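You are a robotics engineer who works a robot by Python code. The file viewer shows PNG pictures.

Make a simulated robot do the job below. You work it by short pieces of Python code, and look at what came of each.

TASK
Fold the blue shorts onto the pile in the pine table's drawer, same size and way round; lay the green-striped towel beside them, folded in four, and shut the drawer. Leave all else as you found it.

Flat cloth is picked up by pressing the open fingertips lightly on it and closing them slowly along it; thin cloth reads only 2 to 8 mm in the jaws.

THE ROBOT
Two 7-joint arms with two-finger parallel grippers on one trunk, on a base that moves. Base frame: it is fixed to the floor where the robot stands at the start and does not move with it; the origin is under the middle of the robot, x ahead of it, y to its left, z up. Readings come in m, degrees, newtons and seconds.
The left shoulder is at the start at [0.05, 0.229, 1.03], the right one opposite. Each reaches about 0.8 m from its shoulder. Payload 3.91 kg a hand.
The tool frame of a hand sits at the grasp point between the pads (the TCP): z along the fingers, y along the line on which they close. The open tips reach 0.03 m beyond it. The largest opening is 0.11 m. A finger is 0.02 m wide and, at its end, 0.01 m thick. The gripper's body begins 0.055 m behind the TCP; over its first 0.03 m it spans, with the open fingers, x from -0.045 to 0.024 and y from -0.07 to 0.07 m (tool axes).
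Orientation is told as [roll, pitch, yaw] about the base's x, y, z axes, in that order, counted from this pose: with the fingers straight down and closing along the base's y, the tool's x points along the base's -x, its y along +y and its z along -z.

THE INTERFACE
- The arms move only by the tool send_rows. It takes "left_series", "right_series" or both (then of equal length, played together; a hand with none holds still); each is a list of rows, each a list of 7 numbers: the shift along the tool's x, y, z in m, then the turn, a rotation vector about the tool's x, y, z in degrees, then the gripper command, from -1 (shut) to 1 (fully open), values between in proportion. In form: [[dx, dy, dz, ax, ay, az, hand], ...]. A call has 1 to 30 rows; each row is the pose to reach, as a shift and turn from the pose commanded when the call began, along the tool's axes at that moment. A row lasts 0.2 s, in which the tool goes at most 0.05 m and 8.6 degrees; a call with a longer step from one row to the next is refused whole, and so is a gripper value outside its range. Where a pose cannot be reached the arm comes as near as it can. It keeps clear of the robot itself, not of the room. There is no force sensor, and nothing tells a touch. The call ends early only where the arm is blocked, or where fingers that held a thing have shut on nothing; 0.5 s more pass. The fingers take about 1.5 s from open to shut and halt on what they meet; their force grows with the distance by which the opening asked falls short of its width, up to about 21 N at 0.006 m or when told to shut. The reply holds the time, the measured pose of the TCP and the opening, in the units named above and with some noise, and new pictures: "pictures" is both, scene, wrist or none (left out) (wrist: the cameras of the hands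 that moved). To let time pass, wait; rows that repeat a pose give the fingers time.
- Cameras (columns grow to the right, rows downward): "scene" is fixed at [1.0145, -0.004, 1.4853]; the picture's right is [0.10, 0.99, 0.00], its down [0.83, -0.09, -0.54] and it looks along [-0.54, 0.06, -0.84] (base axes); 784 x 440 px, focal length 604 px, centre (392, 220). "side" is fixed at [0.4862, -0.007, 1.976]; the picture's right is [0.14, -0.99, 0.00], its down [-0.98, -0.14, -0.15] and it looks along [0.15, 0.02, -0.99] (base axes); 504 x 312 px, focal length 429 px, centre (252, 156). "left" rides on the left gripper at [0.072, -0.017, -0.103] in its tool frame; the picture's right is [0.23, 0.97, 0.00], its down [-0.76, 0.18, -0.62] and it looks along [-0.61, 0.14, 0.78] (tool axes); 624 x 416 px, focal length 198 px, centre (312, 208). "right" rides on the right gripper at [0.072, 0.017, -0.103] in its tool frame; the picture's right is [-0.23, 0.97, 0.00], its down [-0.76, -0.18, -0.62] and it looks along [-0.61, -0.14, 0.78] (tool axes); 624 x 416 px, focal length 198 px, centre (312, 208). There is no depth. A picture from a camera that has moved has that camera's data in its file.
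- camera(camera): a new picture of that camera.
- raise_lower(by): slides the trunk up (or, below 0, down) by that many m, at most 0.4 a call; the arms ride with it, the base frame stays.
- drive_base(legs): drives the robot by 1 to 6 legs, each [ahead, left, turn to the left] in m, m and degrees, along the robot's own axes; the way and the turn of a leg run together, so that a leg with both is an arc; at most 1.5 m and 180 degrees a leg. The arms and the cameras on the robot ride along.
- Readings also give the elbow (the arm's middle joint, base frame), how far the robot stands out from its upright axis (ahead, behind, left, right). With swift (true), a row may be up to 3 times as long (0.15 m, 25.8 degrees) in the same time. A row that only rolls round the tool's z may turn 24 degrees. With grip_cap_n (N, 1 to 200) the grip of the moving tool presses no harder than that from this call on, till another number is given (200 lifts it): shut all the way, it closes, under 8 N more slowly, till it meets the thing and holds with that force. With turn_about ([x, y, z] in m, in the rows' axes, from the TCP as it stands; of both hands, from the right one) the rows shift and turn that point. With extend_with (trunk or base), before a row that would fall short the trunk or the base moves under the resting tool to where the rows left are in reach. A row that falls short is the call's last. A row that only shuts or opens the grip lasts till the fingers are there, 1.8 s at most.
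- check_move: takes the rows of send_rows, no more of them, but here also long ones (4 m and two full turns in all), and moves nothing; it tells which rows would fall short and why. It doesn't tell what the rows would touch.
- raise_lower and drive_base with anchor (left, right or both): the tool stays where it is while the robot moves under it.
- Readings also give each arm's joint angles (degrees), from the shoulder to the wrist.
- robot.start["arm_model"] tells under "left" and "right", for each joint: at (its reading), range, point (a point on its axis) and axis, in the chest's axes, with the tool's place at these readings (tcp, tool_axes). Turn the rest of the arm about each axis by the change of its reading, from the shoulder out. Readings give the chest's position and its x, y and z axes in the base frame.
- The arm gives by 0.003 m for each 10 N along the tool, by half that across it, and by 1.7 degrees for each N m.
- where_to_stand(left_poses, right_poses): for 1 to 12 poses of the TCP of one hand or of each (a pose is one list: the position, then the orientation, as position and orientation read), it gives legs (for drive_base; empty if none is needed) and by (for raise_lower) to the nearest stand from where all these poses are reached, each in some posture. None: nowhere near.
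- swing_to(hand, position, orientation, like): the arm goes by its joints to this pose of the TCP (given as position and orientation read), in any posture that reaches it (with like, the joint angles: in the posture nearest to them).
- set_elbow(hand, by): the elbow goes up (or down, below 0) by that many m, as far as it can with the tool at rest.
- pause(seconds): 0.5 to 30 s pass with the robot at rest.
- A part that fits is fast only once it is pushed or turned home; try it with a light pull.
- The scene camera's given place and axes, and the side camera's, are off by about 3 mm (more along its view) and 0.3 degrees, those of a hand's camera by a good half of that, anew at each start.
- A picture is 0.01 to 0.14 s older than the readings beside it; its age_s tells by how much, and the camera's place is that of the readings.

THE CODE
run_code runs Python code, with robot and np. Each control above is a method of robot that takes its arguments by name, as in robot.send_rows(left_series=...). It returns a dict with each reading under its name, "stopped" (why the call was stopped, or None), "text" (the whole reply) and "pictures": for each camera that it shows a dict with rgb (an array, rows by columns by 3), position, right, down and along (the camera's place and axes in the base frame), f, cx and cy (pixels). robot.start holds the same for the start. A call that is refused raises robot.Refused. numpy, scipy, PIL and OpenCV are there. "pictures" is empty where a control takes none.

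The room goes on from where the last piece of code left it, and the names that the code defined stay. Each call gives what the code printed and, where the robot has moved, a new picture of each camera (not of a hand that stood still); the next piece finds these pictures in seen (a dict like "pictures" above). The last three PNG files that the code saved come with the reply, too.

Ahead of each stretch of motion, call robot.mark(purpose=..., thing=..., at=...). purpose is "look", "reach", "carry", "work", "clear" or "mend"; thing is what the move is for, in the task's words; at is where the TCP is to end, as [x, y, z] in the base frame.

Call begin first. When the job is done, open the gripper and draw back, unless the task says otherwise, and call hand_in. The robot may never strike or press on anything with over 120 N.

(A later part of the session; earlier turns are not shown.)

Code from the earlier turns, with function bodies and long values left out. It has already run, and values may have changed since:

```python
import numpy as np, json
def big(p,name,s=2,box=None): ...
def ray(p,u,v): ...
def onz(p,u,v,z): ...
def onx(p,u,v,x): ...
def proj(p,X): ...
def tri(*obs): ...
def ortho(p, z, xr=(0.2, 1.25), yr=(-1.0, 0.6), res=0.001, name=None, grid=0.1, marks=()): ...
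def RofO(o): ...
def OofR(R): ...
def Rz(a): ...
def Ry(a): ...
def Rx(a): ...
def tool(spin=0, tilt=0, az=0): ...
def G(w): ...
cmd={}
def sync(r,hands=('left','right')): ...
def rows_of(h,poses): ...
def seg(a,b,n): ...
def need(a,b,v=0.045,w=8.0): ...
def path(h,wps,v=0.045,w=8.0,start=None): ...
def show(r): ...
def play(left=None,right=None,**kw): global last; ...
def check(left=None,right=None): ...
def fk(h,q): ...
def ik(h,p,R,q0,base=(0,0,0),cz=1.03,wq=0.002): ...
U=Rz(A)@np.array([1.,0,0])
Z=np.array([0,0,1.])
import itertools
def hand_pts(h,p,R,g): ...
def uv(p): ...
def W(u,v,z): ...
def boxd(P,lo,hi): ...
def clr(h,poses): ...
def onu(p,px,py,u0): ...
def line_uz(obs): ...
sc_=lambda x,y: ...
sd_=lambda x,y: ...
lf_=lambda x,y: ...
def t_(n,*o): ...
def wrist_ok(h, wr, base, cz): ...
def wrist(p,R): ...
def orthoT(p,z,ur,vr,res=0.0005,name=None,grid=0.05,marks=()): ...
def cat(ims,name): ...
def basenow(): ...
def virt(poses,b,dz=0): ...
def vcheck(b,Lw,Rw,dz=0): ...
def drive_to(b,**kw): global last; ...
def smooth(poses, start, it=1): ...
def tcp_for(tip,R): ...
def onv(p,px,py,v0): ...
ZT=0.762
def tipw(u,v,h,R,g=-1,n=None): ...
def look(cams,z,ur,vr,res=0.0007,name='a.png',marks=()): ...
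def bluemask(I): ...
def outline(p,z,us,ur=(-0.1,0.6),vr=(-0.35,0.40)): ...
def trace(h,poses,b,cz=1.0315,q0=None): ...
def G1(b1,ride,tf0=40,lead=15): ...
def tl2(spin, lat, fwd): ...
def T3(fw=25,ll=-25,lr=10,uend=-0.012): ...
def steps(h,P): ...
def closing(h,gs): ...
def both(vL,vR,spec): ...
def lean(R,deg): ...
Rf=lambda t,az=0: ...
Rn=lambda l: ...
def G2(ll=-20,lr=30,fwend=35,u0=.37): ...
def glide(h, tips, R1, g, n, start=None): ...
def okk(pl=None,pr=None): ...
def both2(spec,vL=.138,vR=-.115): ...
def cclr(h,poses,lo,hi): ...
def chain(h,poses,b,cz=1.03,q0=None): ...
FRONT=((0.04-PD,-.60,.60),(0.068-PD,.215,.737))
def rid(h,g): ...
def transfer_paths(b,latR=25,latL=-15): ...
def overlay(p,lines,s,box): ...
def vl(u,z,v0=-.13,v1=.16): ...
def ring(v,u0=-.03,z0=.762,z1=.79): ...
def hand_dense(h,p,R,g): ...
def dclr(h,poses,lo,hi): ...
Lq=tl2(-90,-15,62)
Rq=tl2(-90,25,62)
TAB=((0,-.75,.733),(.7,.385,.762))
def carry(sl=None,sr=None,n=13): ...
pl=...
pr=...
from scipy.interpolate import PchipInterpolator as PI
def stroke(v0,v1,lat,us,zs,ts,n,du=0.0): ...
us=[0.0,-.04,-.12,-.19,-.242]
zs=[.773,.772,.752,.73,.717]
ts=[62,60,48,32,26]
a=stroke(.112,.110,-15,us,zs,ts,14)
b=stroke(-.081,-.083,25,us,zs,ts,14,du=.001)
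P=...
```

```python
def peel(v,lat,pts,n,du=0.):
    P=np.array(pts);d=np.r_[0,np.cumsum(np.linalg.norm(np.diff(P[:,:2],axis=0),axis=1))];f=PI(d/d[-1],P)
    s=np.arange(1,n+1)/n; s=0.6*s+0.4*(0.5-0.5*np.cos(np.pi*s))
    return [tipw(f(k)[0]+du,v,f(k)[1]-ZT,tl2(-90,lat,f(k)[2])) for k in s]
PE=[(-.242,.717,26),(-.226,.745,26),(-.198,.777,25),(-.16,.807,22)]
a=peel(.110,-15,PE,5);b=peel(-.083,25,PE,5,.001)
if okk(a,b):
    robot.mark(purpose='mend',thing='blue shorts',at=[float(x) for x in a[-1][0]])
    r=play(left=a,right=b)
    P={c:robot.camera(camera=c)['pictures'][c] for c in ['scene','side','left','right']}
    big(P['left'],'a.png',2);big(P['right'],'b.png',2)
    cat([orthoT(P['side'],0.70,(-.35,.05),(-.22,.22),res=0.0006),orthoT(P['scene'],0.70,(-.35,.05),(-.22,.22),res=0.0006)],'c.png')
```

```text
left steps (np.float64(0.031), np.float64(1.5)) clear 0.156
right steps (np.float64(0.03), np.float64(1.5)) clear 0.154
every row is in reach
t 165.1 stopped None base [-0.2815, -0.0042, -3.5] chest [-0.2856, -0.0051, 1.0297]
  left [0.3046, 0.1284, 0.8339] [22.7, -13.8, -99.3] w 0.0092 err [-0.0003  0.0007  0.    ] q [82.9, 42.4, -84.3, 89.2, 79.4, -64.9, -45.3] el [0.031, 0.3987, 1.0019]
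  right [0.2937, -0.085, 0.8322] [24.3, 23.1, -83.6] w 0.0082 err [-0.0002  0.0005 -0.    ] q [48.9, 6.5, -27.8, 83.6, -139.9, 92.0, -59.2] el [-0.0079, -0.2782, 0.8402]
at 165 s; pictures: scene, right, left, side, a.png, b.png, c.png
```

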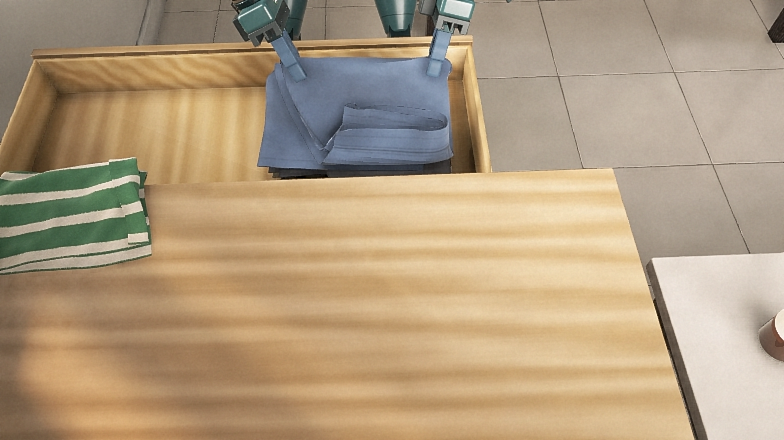

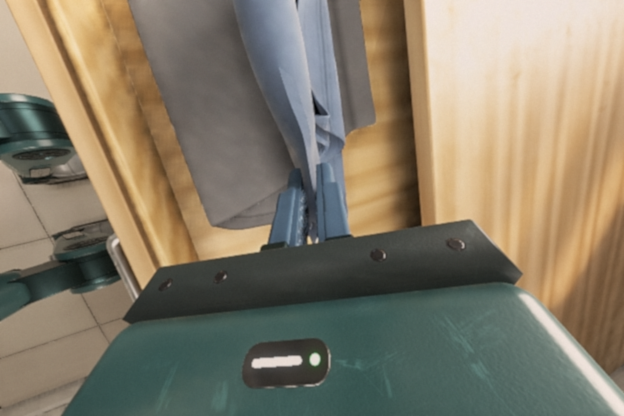

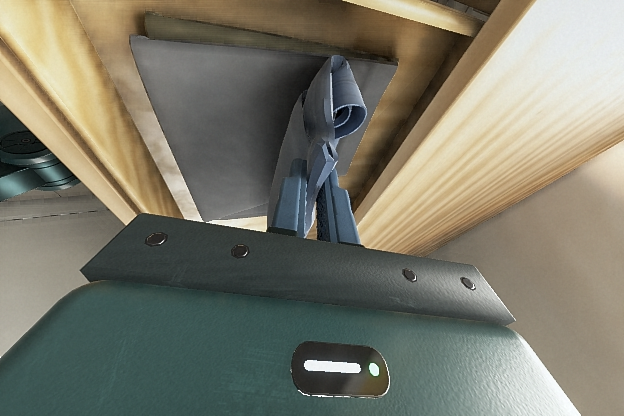

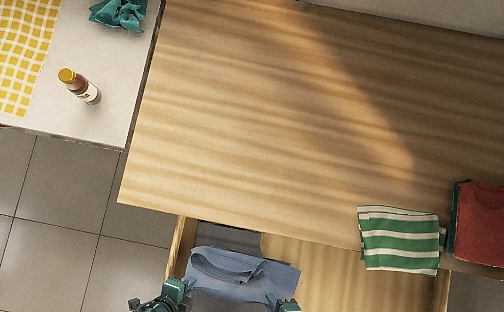

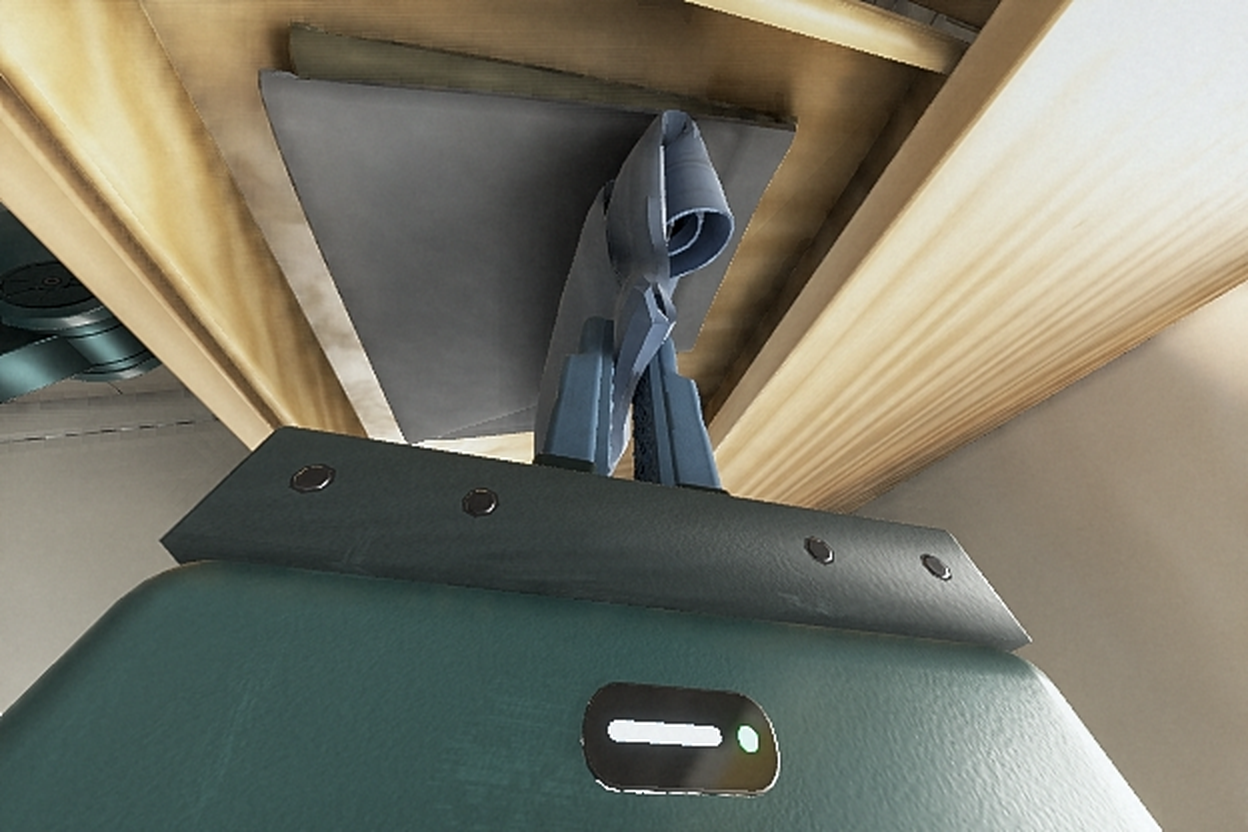

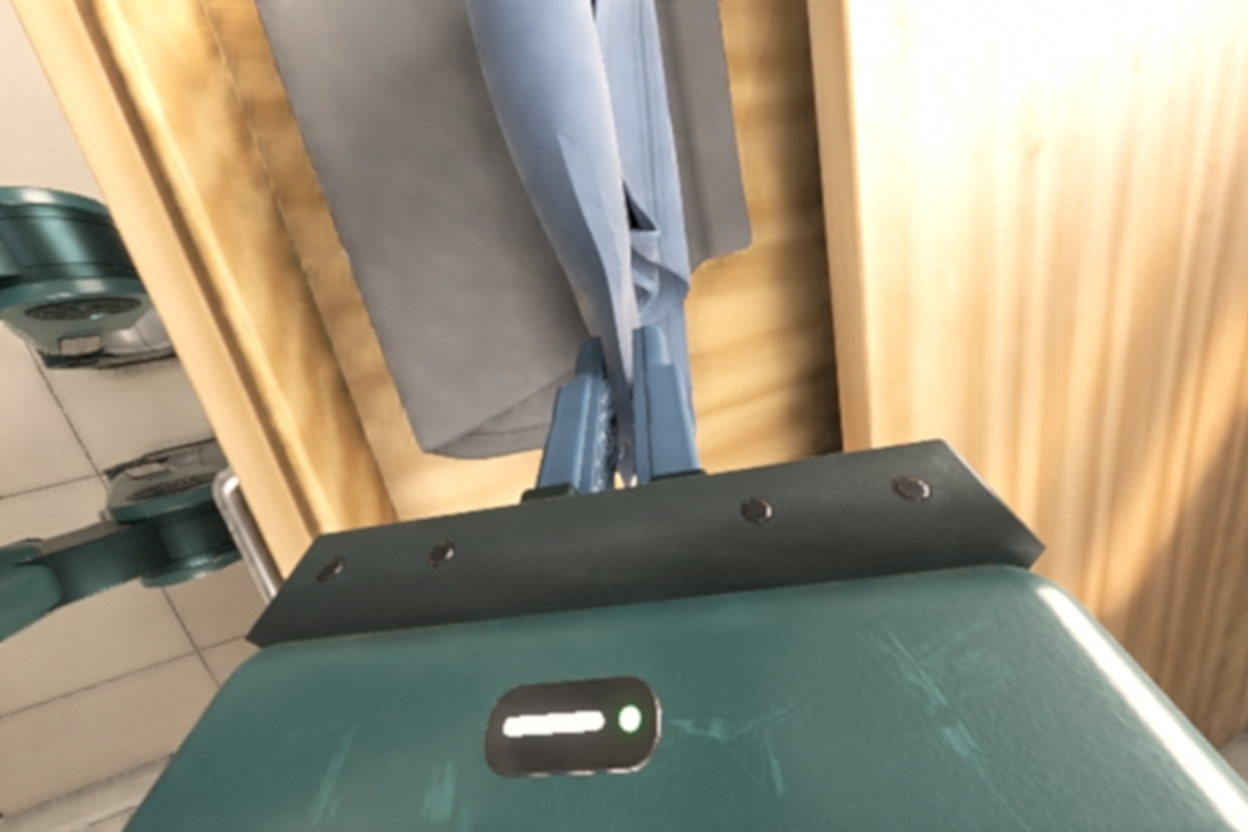

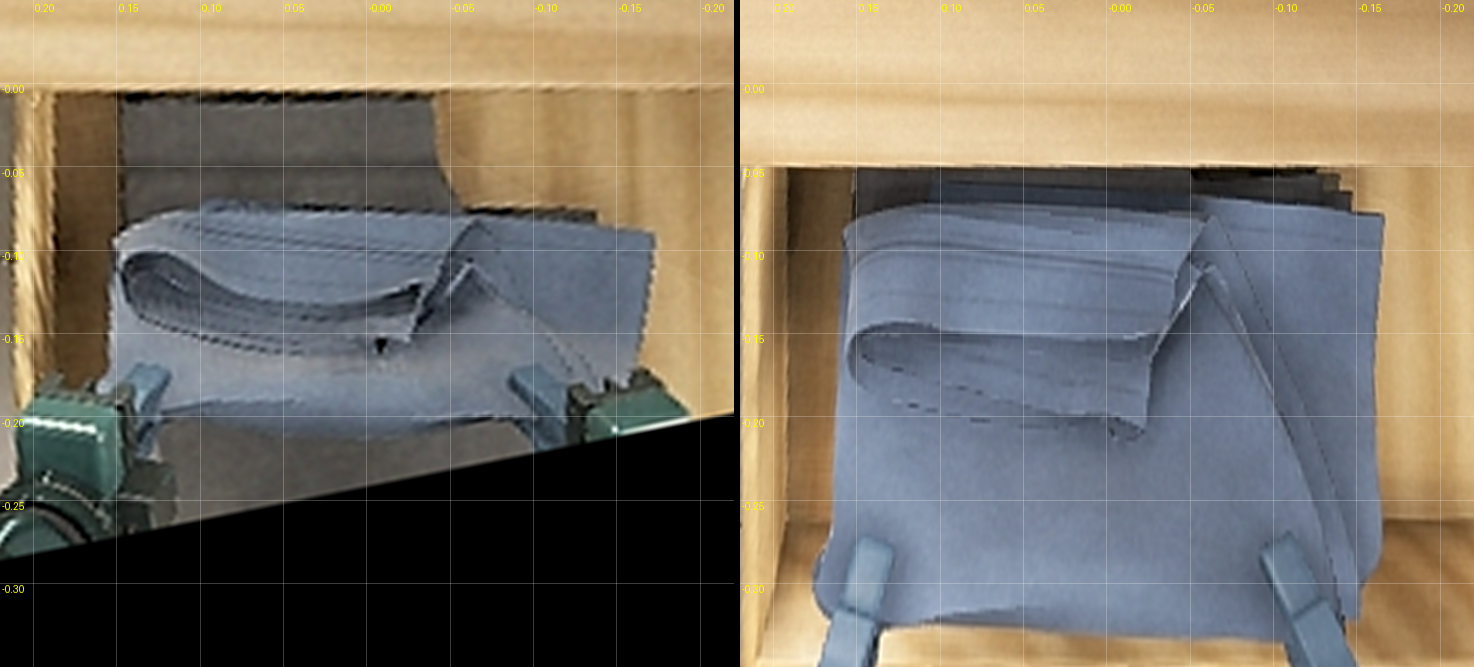

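```python
PE2=[(-.16,.807,22),(-.135,.822,21),(-.108,.833,20)]
a=peel(.110,-15,PE2,2);b=peel(-.083,25,PE2,2,.001)
if okk(a,b):
    robot.mark(purpose='mend',thing='blue shorts',at=[float(x) for x in a[-1][0]])
    r=play(left=a,right=b)
    P={c:robot.camera(camera=c)['pictures'][c] for c in ['scene','side','left','right']}
    big(P['left'],'a.png',2);big(P['right'],'b.png',2)
    cat([orthoT(P['side'],0.70,(-.35,.05),(-.22,.22),res=0.0006),orthoT(P['scene'],0.70,(-.35,.05),(-.22,.22),res=0.0006)],'c.png')
```

```text
left steps (np.float64(0.03), np.float64(1.0)) clear 0.12
right steps (np.float64(0.03), np.float64(1.0)) clear 0.117
every row is in reach
t 166.2 stopped None base [-0.2815, -0.0042, -3.5] chest [-0.2857, -0.005, 1.0298]
  left [0.3574, 0.1249, 0.8604] [20.6, -14.0, -98.9] w 0.0092 err [-0.0004  0.0003  0.0002] q [85.8, 33.3, -81.9, 70.6, 85.3, -69.5, -56.0] el [0.0569, 0.357, 1.0129]
  right [0.3465, -0.0882, 0.8586] [21.7, 23.6, -84.3] w 0.0082 err [-0.0002  0.0004  0.0001] q [60.5, 2.4, -26.2, 64.0, -138.0, 90.2, -65.5] el [0.028, -0.258, 0.8931]
at 167 s; pictures: scene, right, left, side, a.png, b.png, c.png
```

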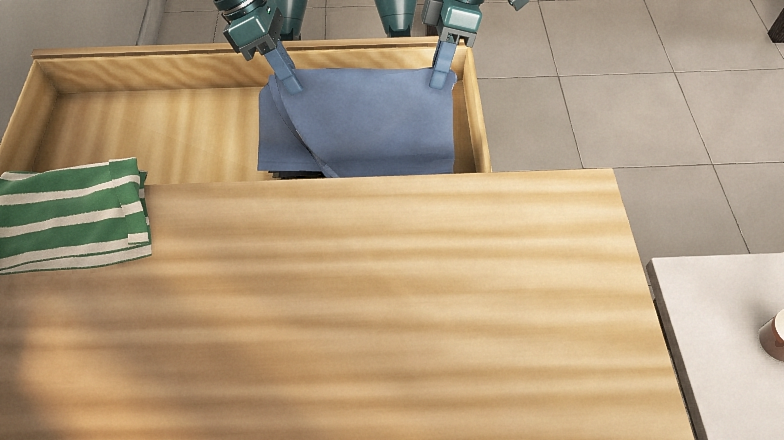

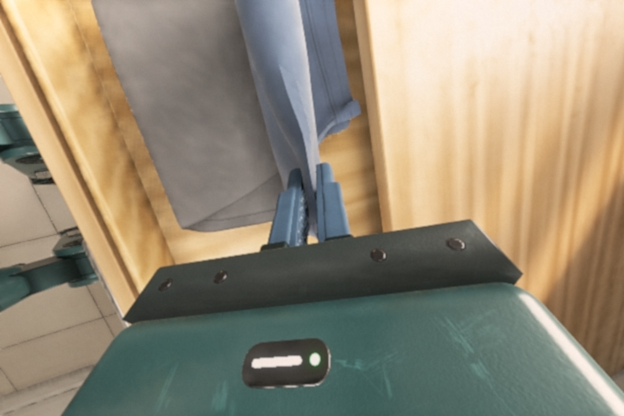

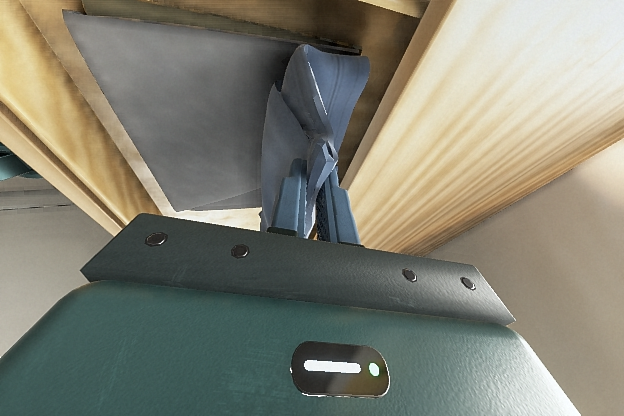

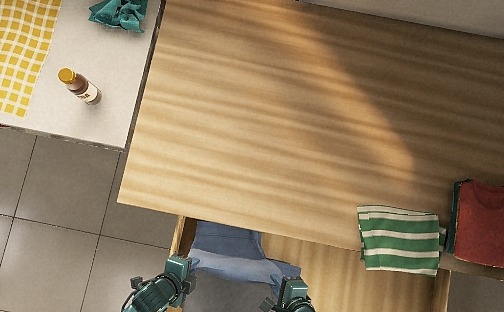

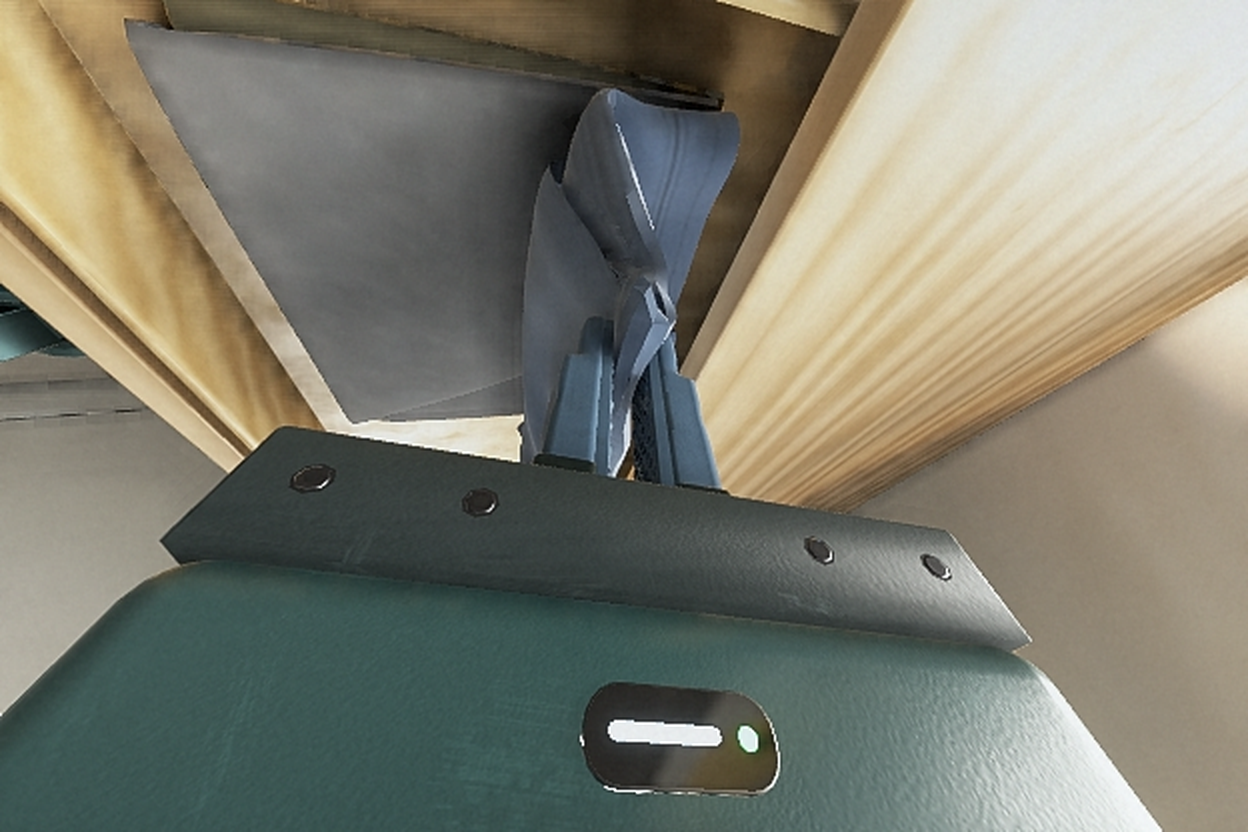

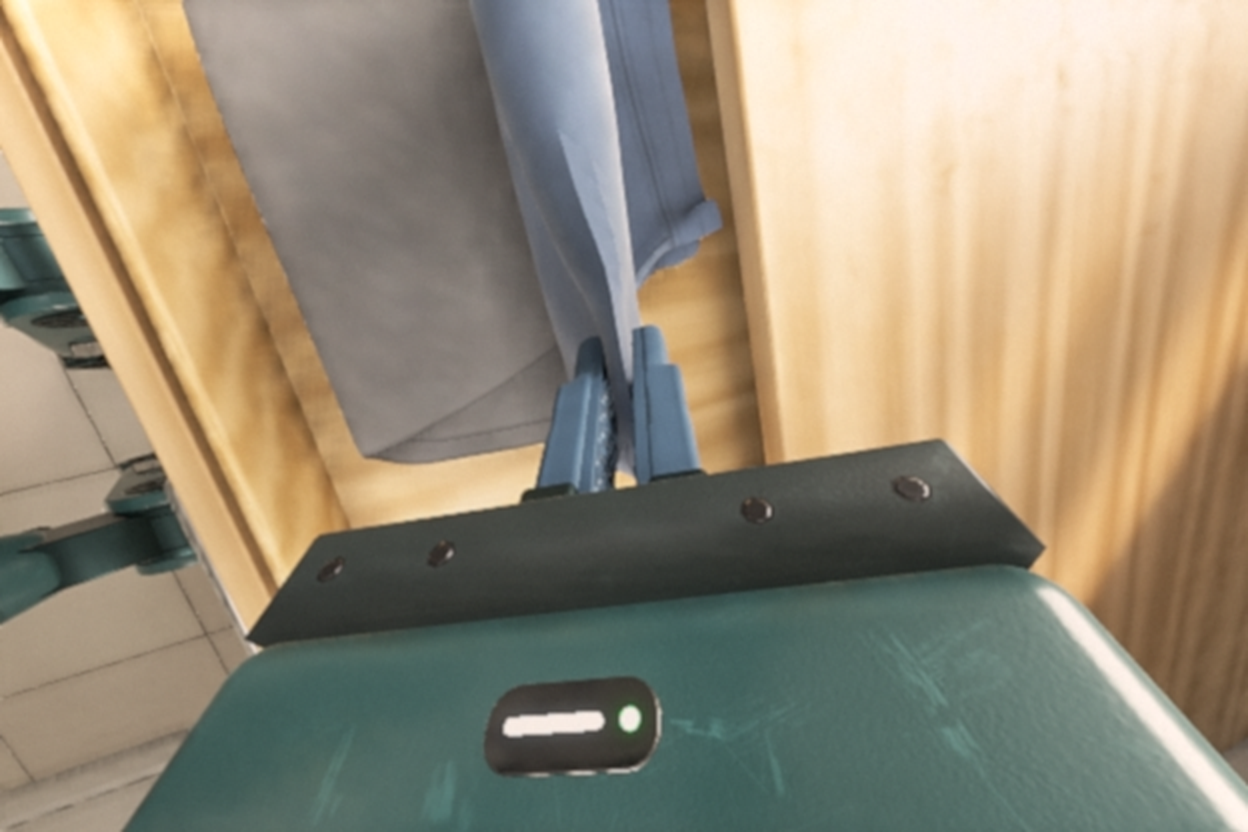

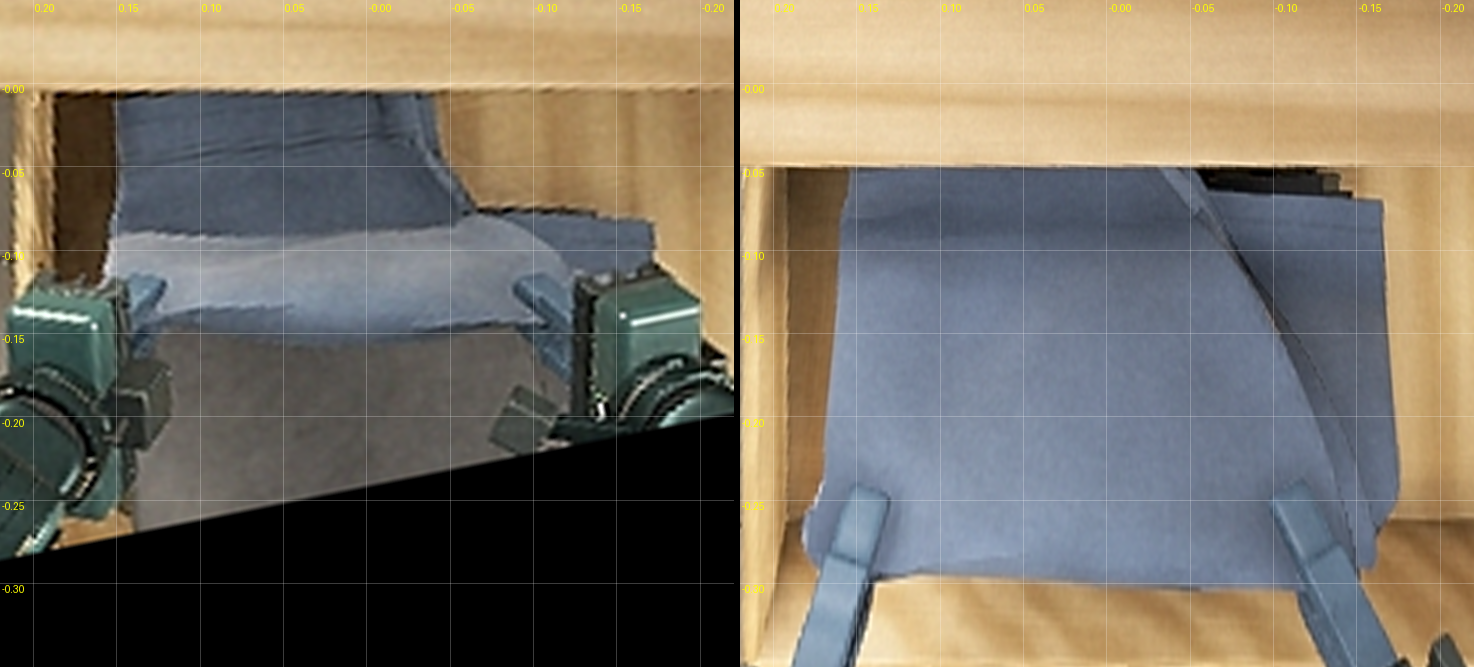

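```python
PE3=[(-.108,.833,20),(-.152,.823,22),(-.193,.797,25),(-.226,.758,26),(-.245,.717,25)]
a=peel(.109,-15,PE3,8);b=peel(-.084,25,PE3,8,.001)
print(dclr('left',a,*FRONT),dclr('right',b,*FRONT))
if okk(a,b):
    robot.mark(purpose='carry',thing='blue shorts',at=[float(x) for x in a[-1][0]])
    r=play(left=a,right=b)
    P={c:robot.camera(camera=c)['pictures'][c] for c in ['scene','side','left','right']}
    big(P['left'],'a.png',2);big(P['right'],'b.png',2)
    cat([orthoT(P['side'],0.69,(-.35,.05),(-.22,.22),res=0.0006),orthoT(P['scene'],0.69,(-.35,.05),(-.22,.22),res=0.0006)],'c.png')
```

```text
[0.167 0.149 0.127 0.1   0.076 0.054 0.035 0.02 ] [0.163 0.145 0.121 0.094 0.069 0.047 0.028 0.012]
left steps (np.float64(0.03), np.float64(1.7)) clear 0.133
right steps (np.float64(0.03), np.float64(1.7)) clear 0.131
every row is in reach
t 169.3 stopped None base [-0.2815, -0.0042, -3.5] chest [-0.2857, -0.005, 1.0297]
  left [0.2187, 0.1322, 0.7442] [25.7, -13.7, -99.9] w 0.0092 err [0.0001 0.0004 0.0009] q [72.8, 51.7, -91.0, 109.2, 59.7, -54.6, -28.1] el [-0.0089, 0.4378, 0.968]
  right [0.2078, -0.0812, 0.7413] [27.1, 22.4, -82.5] w 0.0082 err [ 0.0001  0.0002 -0.0003] q [28.0, 13.0, -31.9, 103.1, -146.6, 84.4, -55.6] el [-0.0961, -0.306, 0.7691]
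at 169 s; pictures: scene, right, left, side, a.png, b.png, c.png
```

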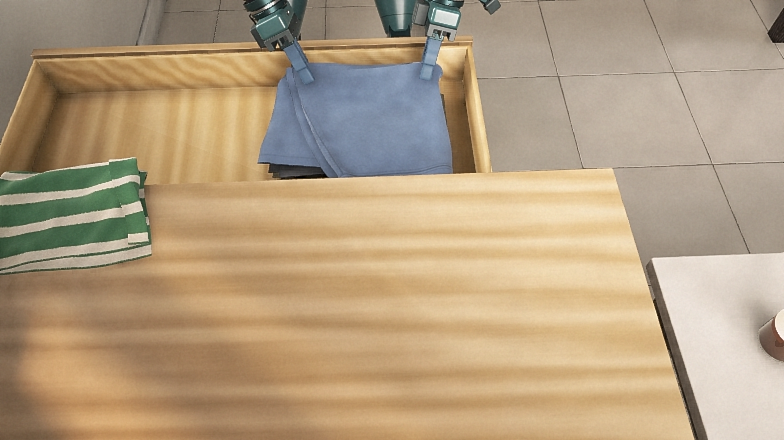

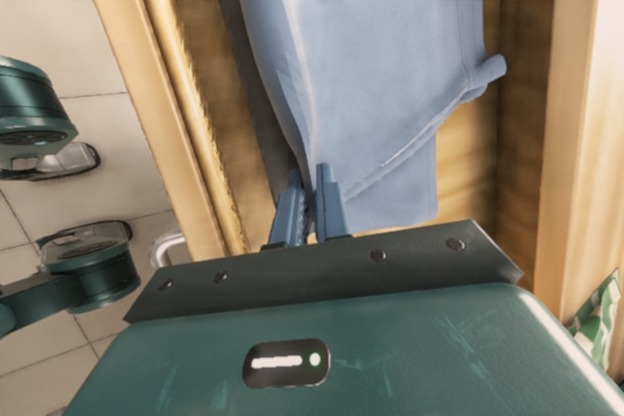

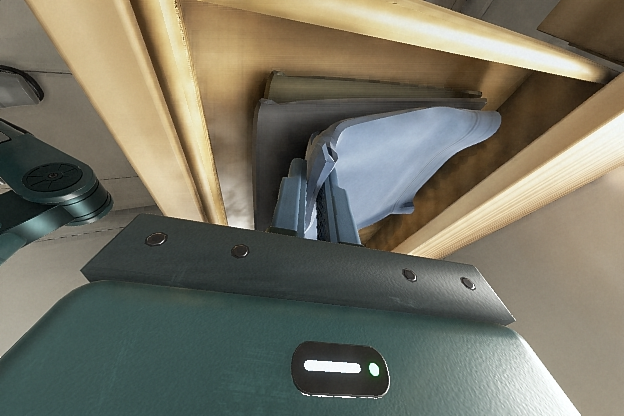

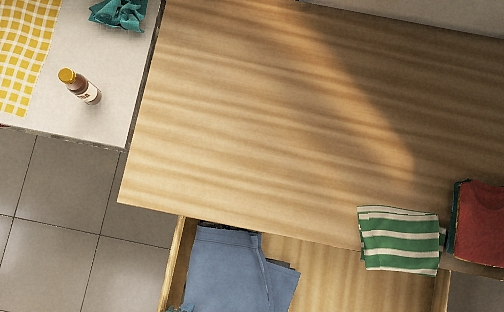

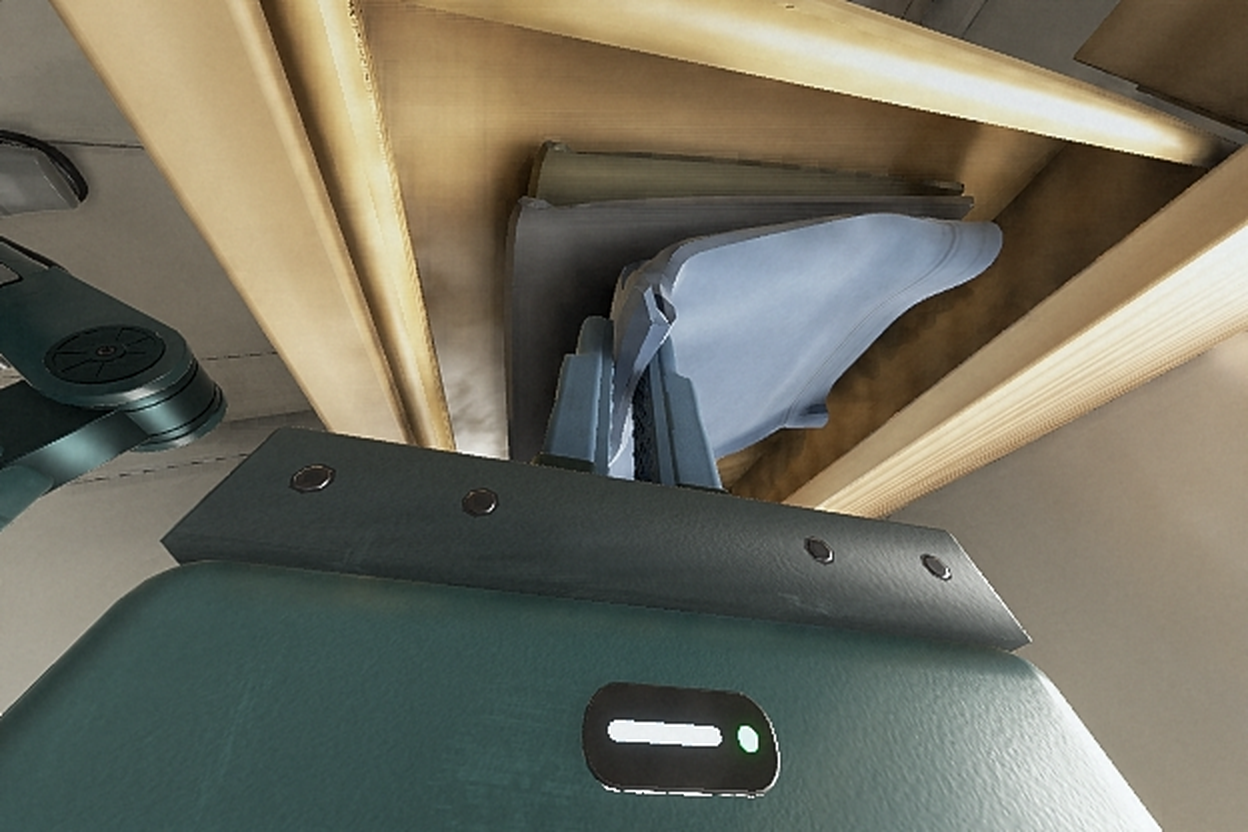

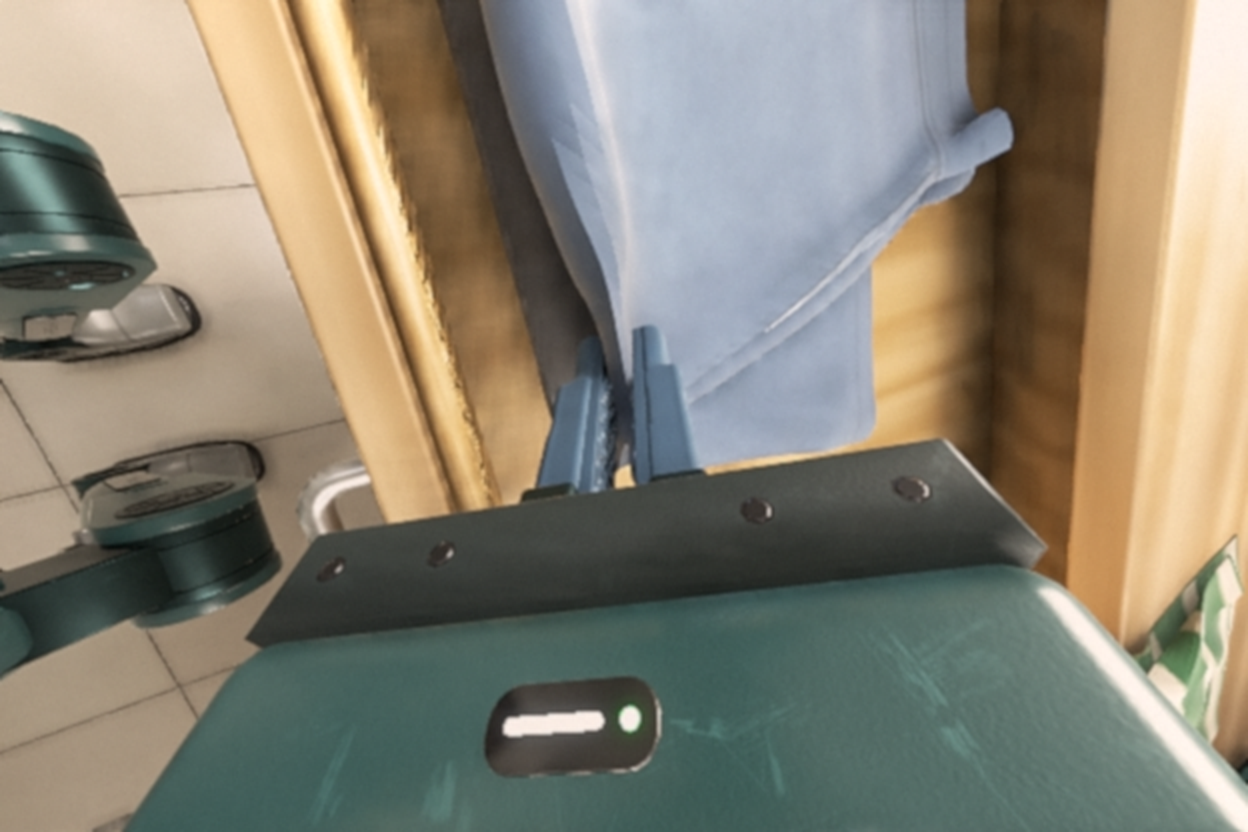

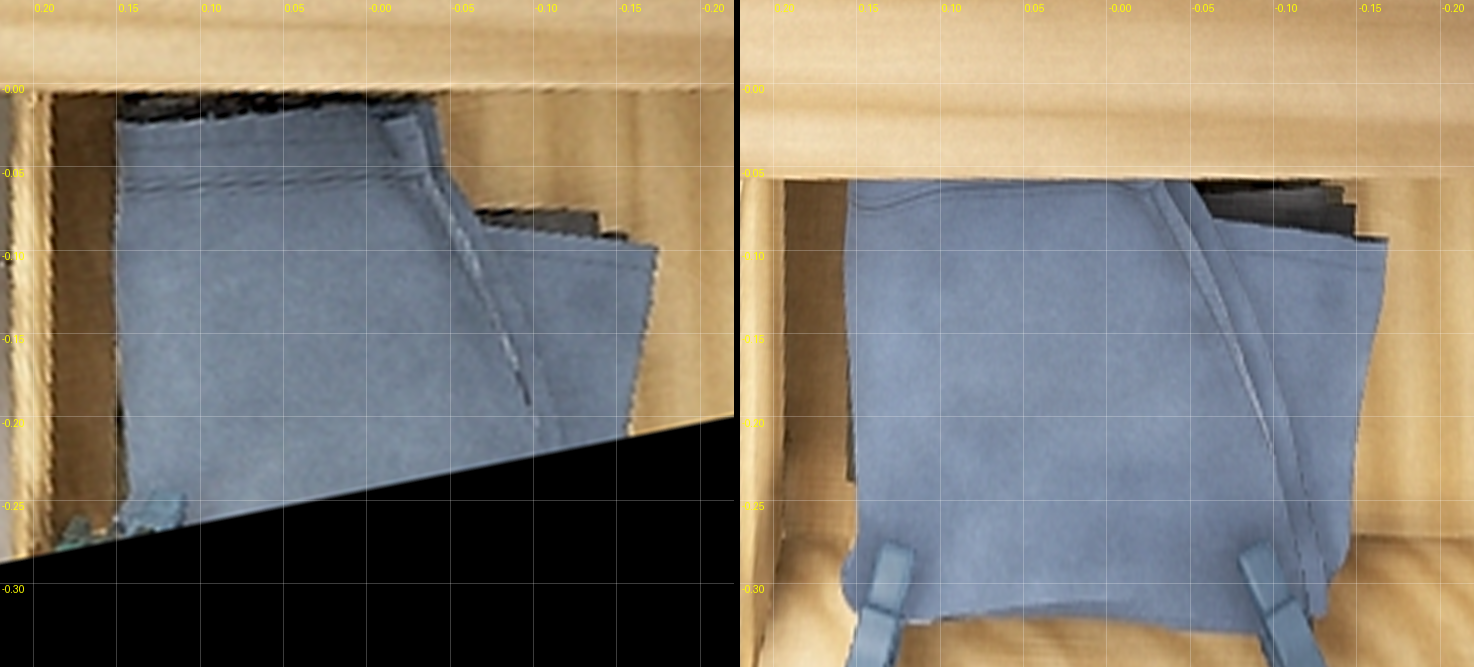

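```python
def rel(h,v,lat,du=0.):
    R=cmd[h][1];p=cmd[h][0]
    q=[(p,R,G(.028)),(p-0.022*R[:,2]-0.004*U,R,G(.03)),(p-0.05*R[:,2]-0.006*U,R,G(.034))]
    return q+path(h,[(p-0.075*R[:,2]+0.035*Z+0.01*U,tl2(-90,lat,30),G(.045),2)],start=q[-1])
a=rel('left',.109,-15);b=rel('right',-.084,25)
print(dclr('left',a,*FRONT),dclr('right',b,*FRONT))
if okk(a,b):
    robot.mark(purpose='clear',thing='blue shorts',at=[float(x) for x in a[-1][0]])
    r=play(left=a,right=b)
    P={c:robot.camera(camera=c)['pictures'][c] for c in ['scene','side','left','right']}
    big(P['left'],'a.png',2);big(P['right'],'b.png',2)
    cat([orthoT(P['side'],0.69,(-.35,.05),(-.22,.22),res=0.0006),orthoT(P['scene'],0.69,(-.35,.05),(-.22,.22),res=0.0006)],'c.png')
```

```text
[0.02  0.017 0.021 0.042 0.067] [0.012 0.018 0.02  0.04  0.064]
left steps (np.float64(0.029), np.float64(2.5)) clear 0.219
right steps (np.float64(0.029), np.float64(2.5)) clear 0.208
every row is in reach
t 171.3 stopped None base [-0.2815, -0.0042, -3.5] chest [-0.2856, -0.0051, 1.0299]
  left [0.1989, 0.1518, 0.8452] [31.0, -12.7, -101.0] w 0.0445 err [-0.0003 -0.0006  0.0013] q [81.4, 60.4, -85.1, 121.7, 65.1, -62.8, -27.9] el [-0.0358, 0.469, 1.006]
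  right [0.1873, -0.1122, 0.8381] [32.2, 21.3, -80.7] w 0.0445 err [ 0.0001 -0.0003 -0.0001] q [34.1, 18.8, -28.6, 117.0, -140.2, 95.0, -49.6] el [-0.0751, -0.3391, 0.7938]
at 171 s; pictures: scene, right, left, side, a.png, b.png, c.png
```

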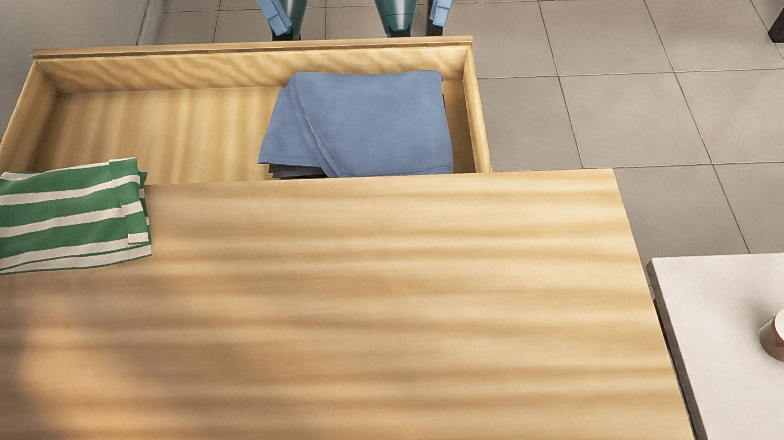

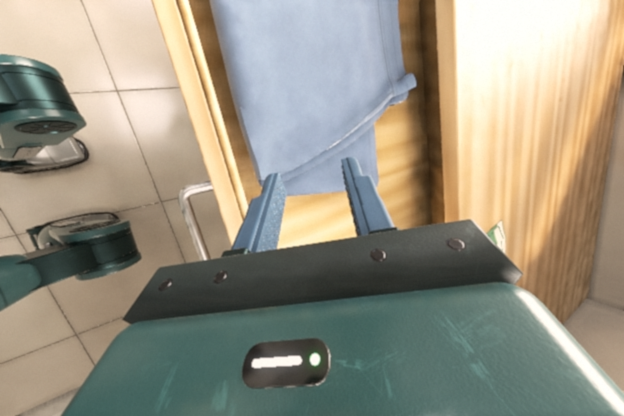

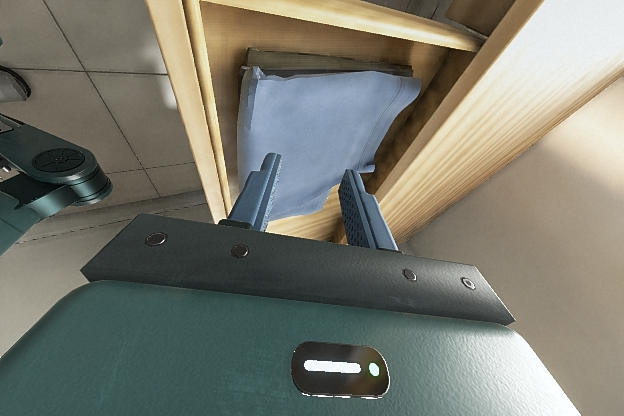

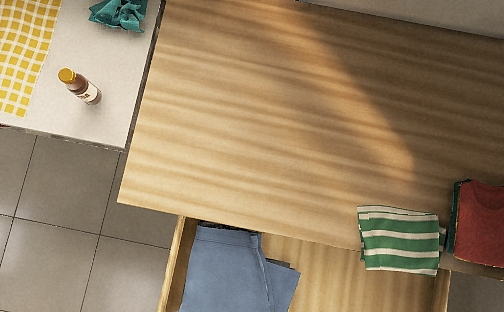

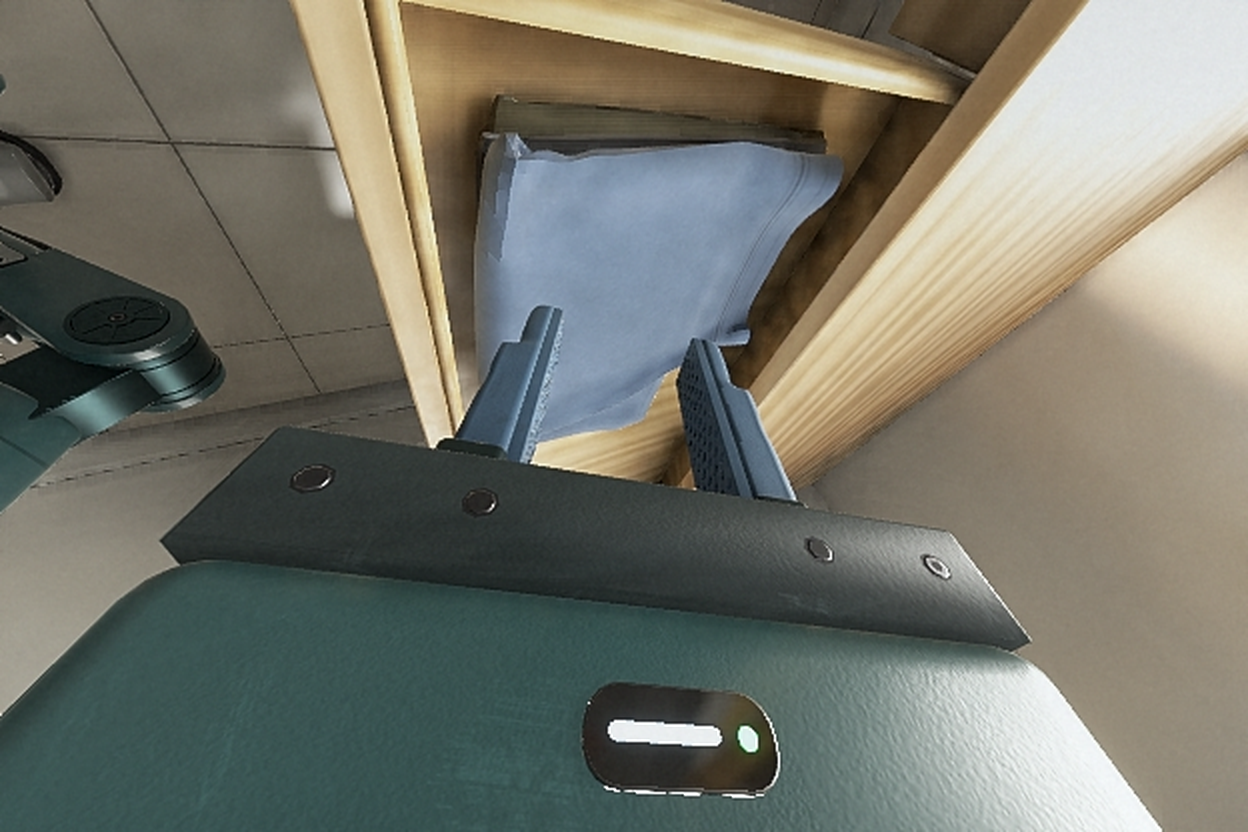

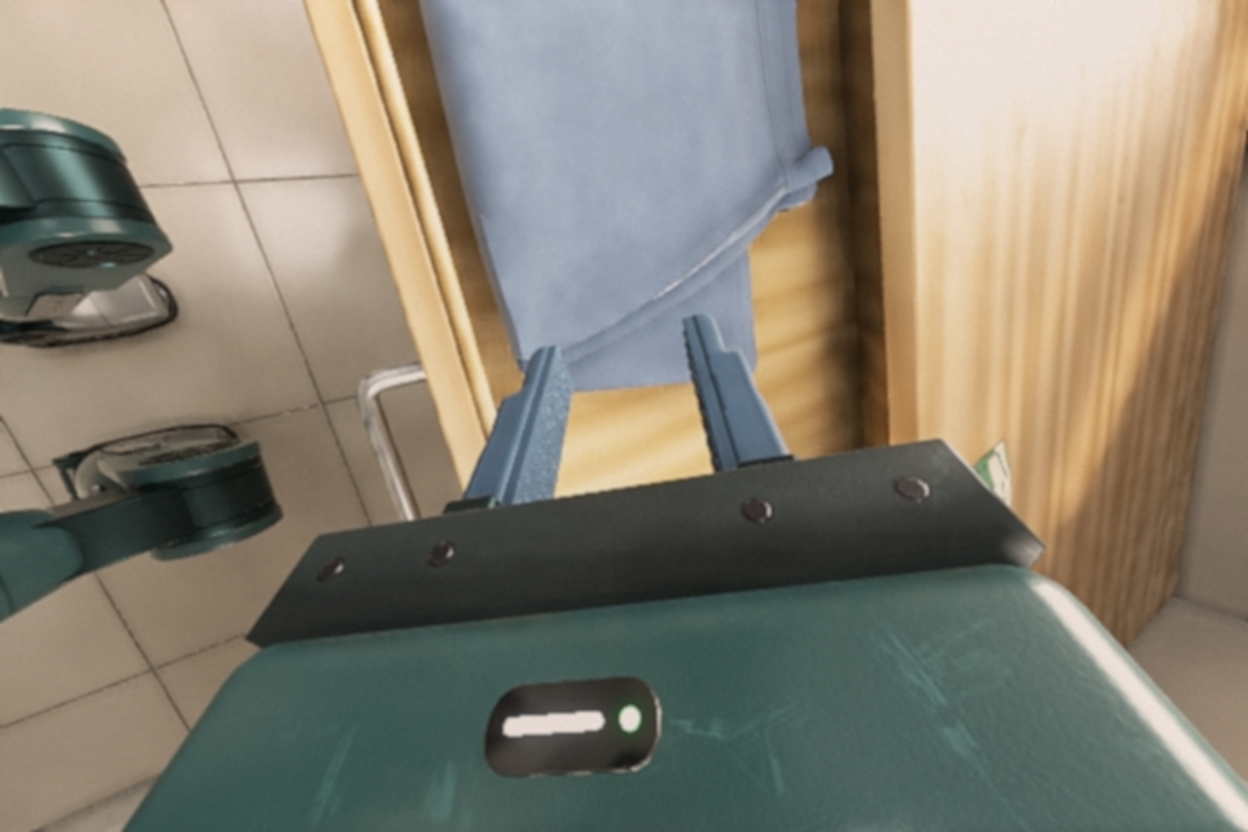

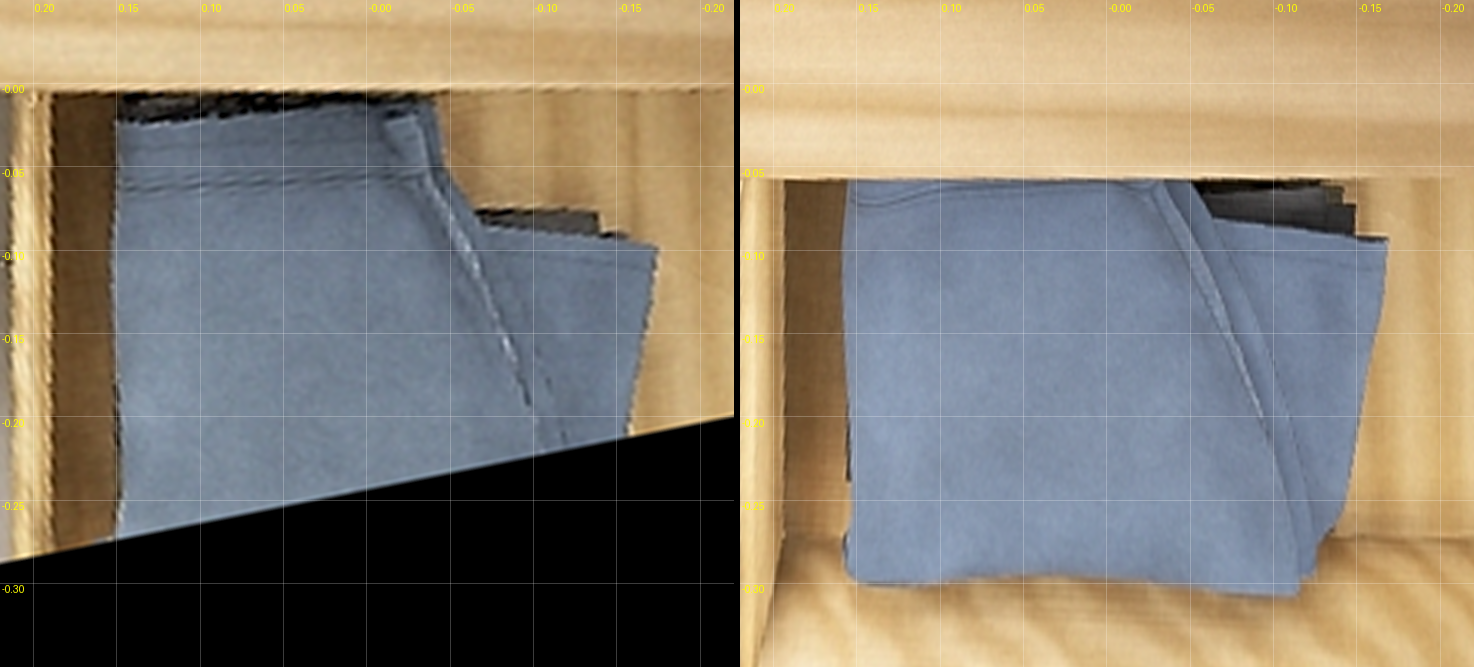

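```python
S,L,D,Rr=P['scene'],P['left'],P['side'],P['right']
t_('curl',(Rr,820/2,150/2),(L,745/2,332/2))
print('curl on u',[uv(onu(Rr,820/2,150/2,u)) for u in(-.012,-.02)])
print('waist left',[uv(onu(L,843/2,165/2,u)) for u in(-.018,-.024)])
t_('FL corner',(S,441,72),(L,514/2,135/2))
t_('FR corner',(S,294,72),(Rr,520/2,360/2))
cat([orthoT(D,0.77,(-.1,.2),(-.62,-.25),res=0.0005),orthoT(S,0.77,(-.1,.2),(-.62,-.25),res=0.0005)],'a.png')
```

```text
curl [ 0.4413 -0.0105  0.7118] uvz [-0.0265 -0.0121  0.7118] [0.0045, 0.0045]
curl on u [array([-0.012 , -0.0079,  0.7059]), array([-0.02  , -0.0104,  0.7124])]
waist left [array([-0.018 ,  0.1434,  0.6973]), array([-0.024 ,  0.1451,  0.7012])]
FL corner [0.2057 0.1707 0.7107] uvz [-0.2725  0.1548  0.7107] [0.002, 0.002]
FR corner [ 0.1793 -0.0965  0.7129] uvz [-0.283  -0.1135  0.7129] [0.0002, 0.0002]
at 171 s; pictures: a.png
```

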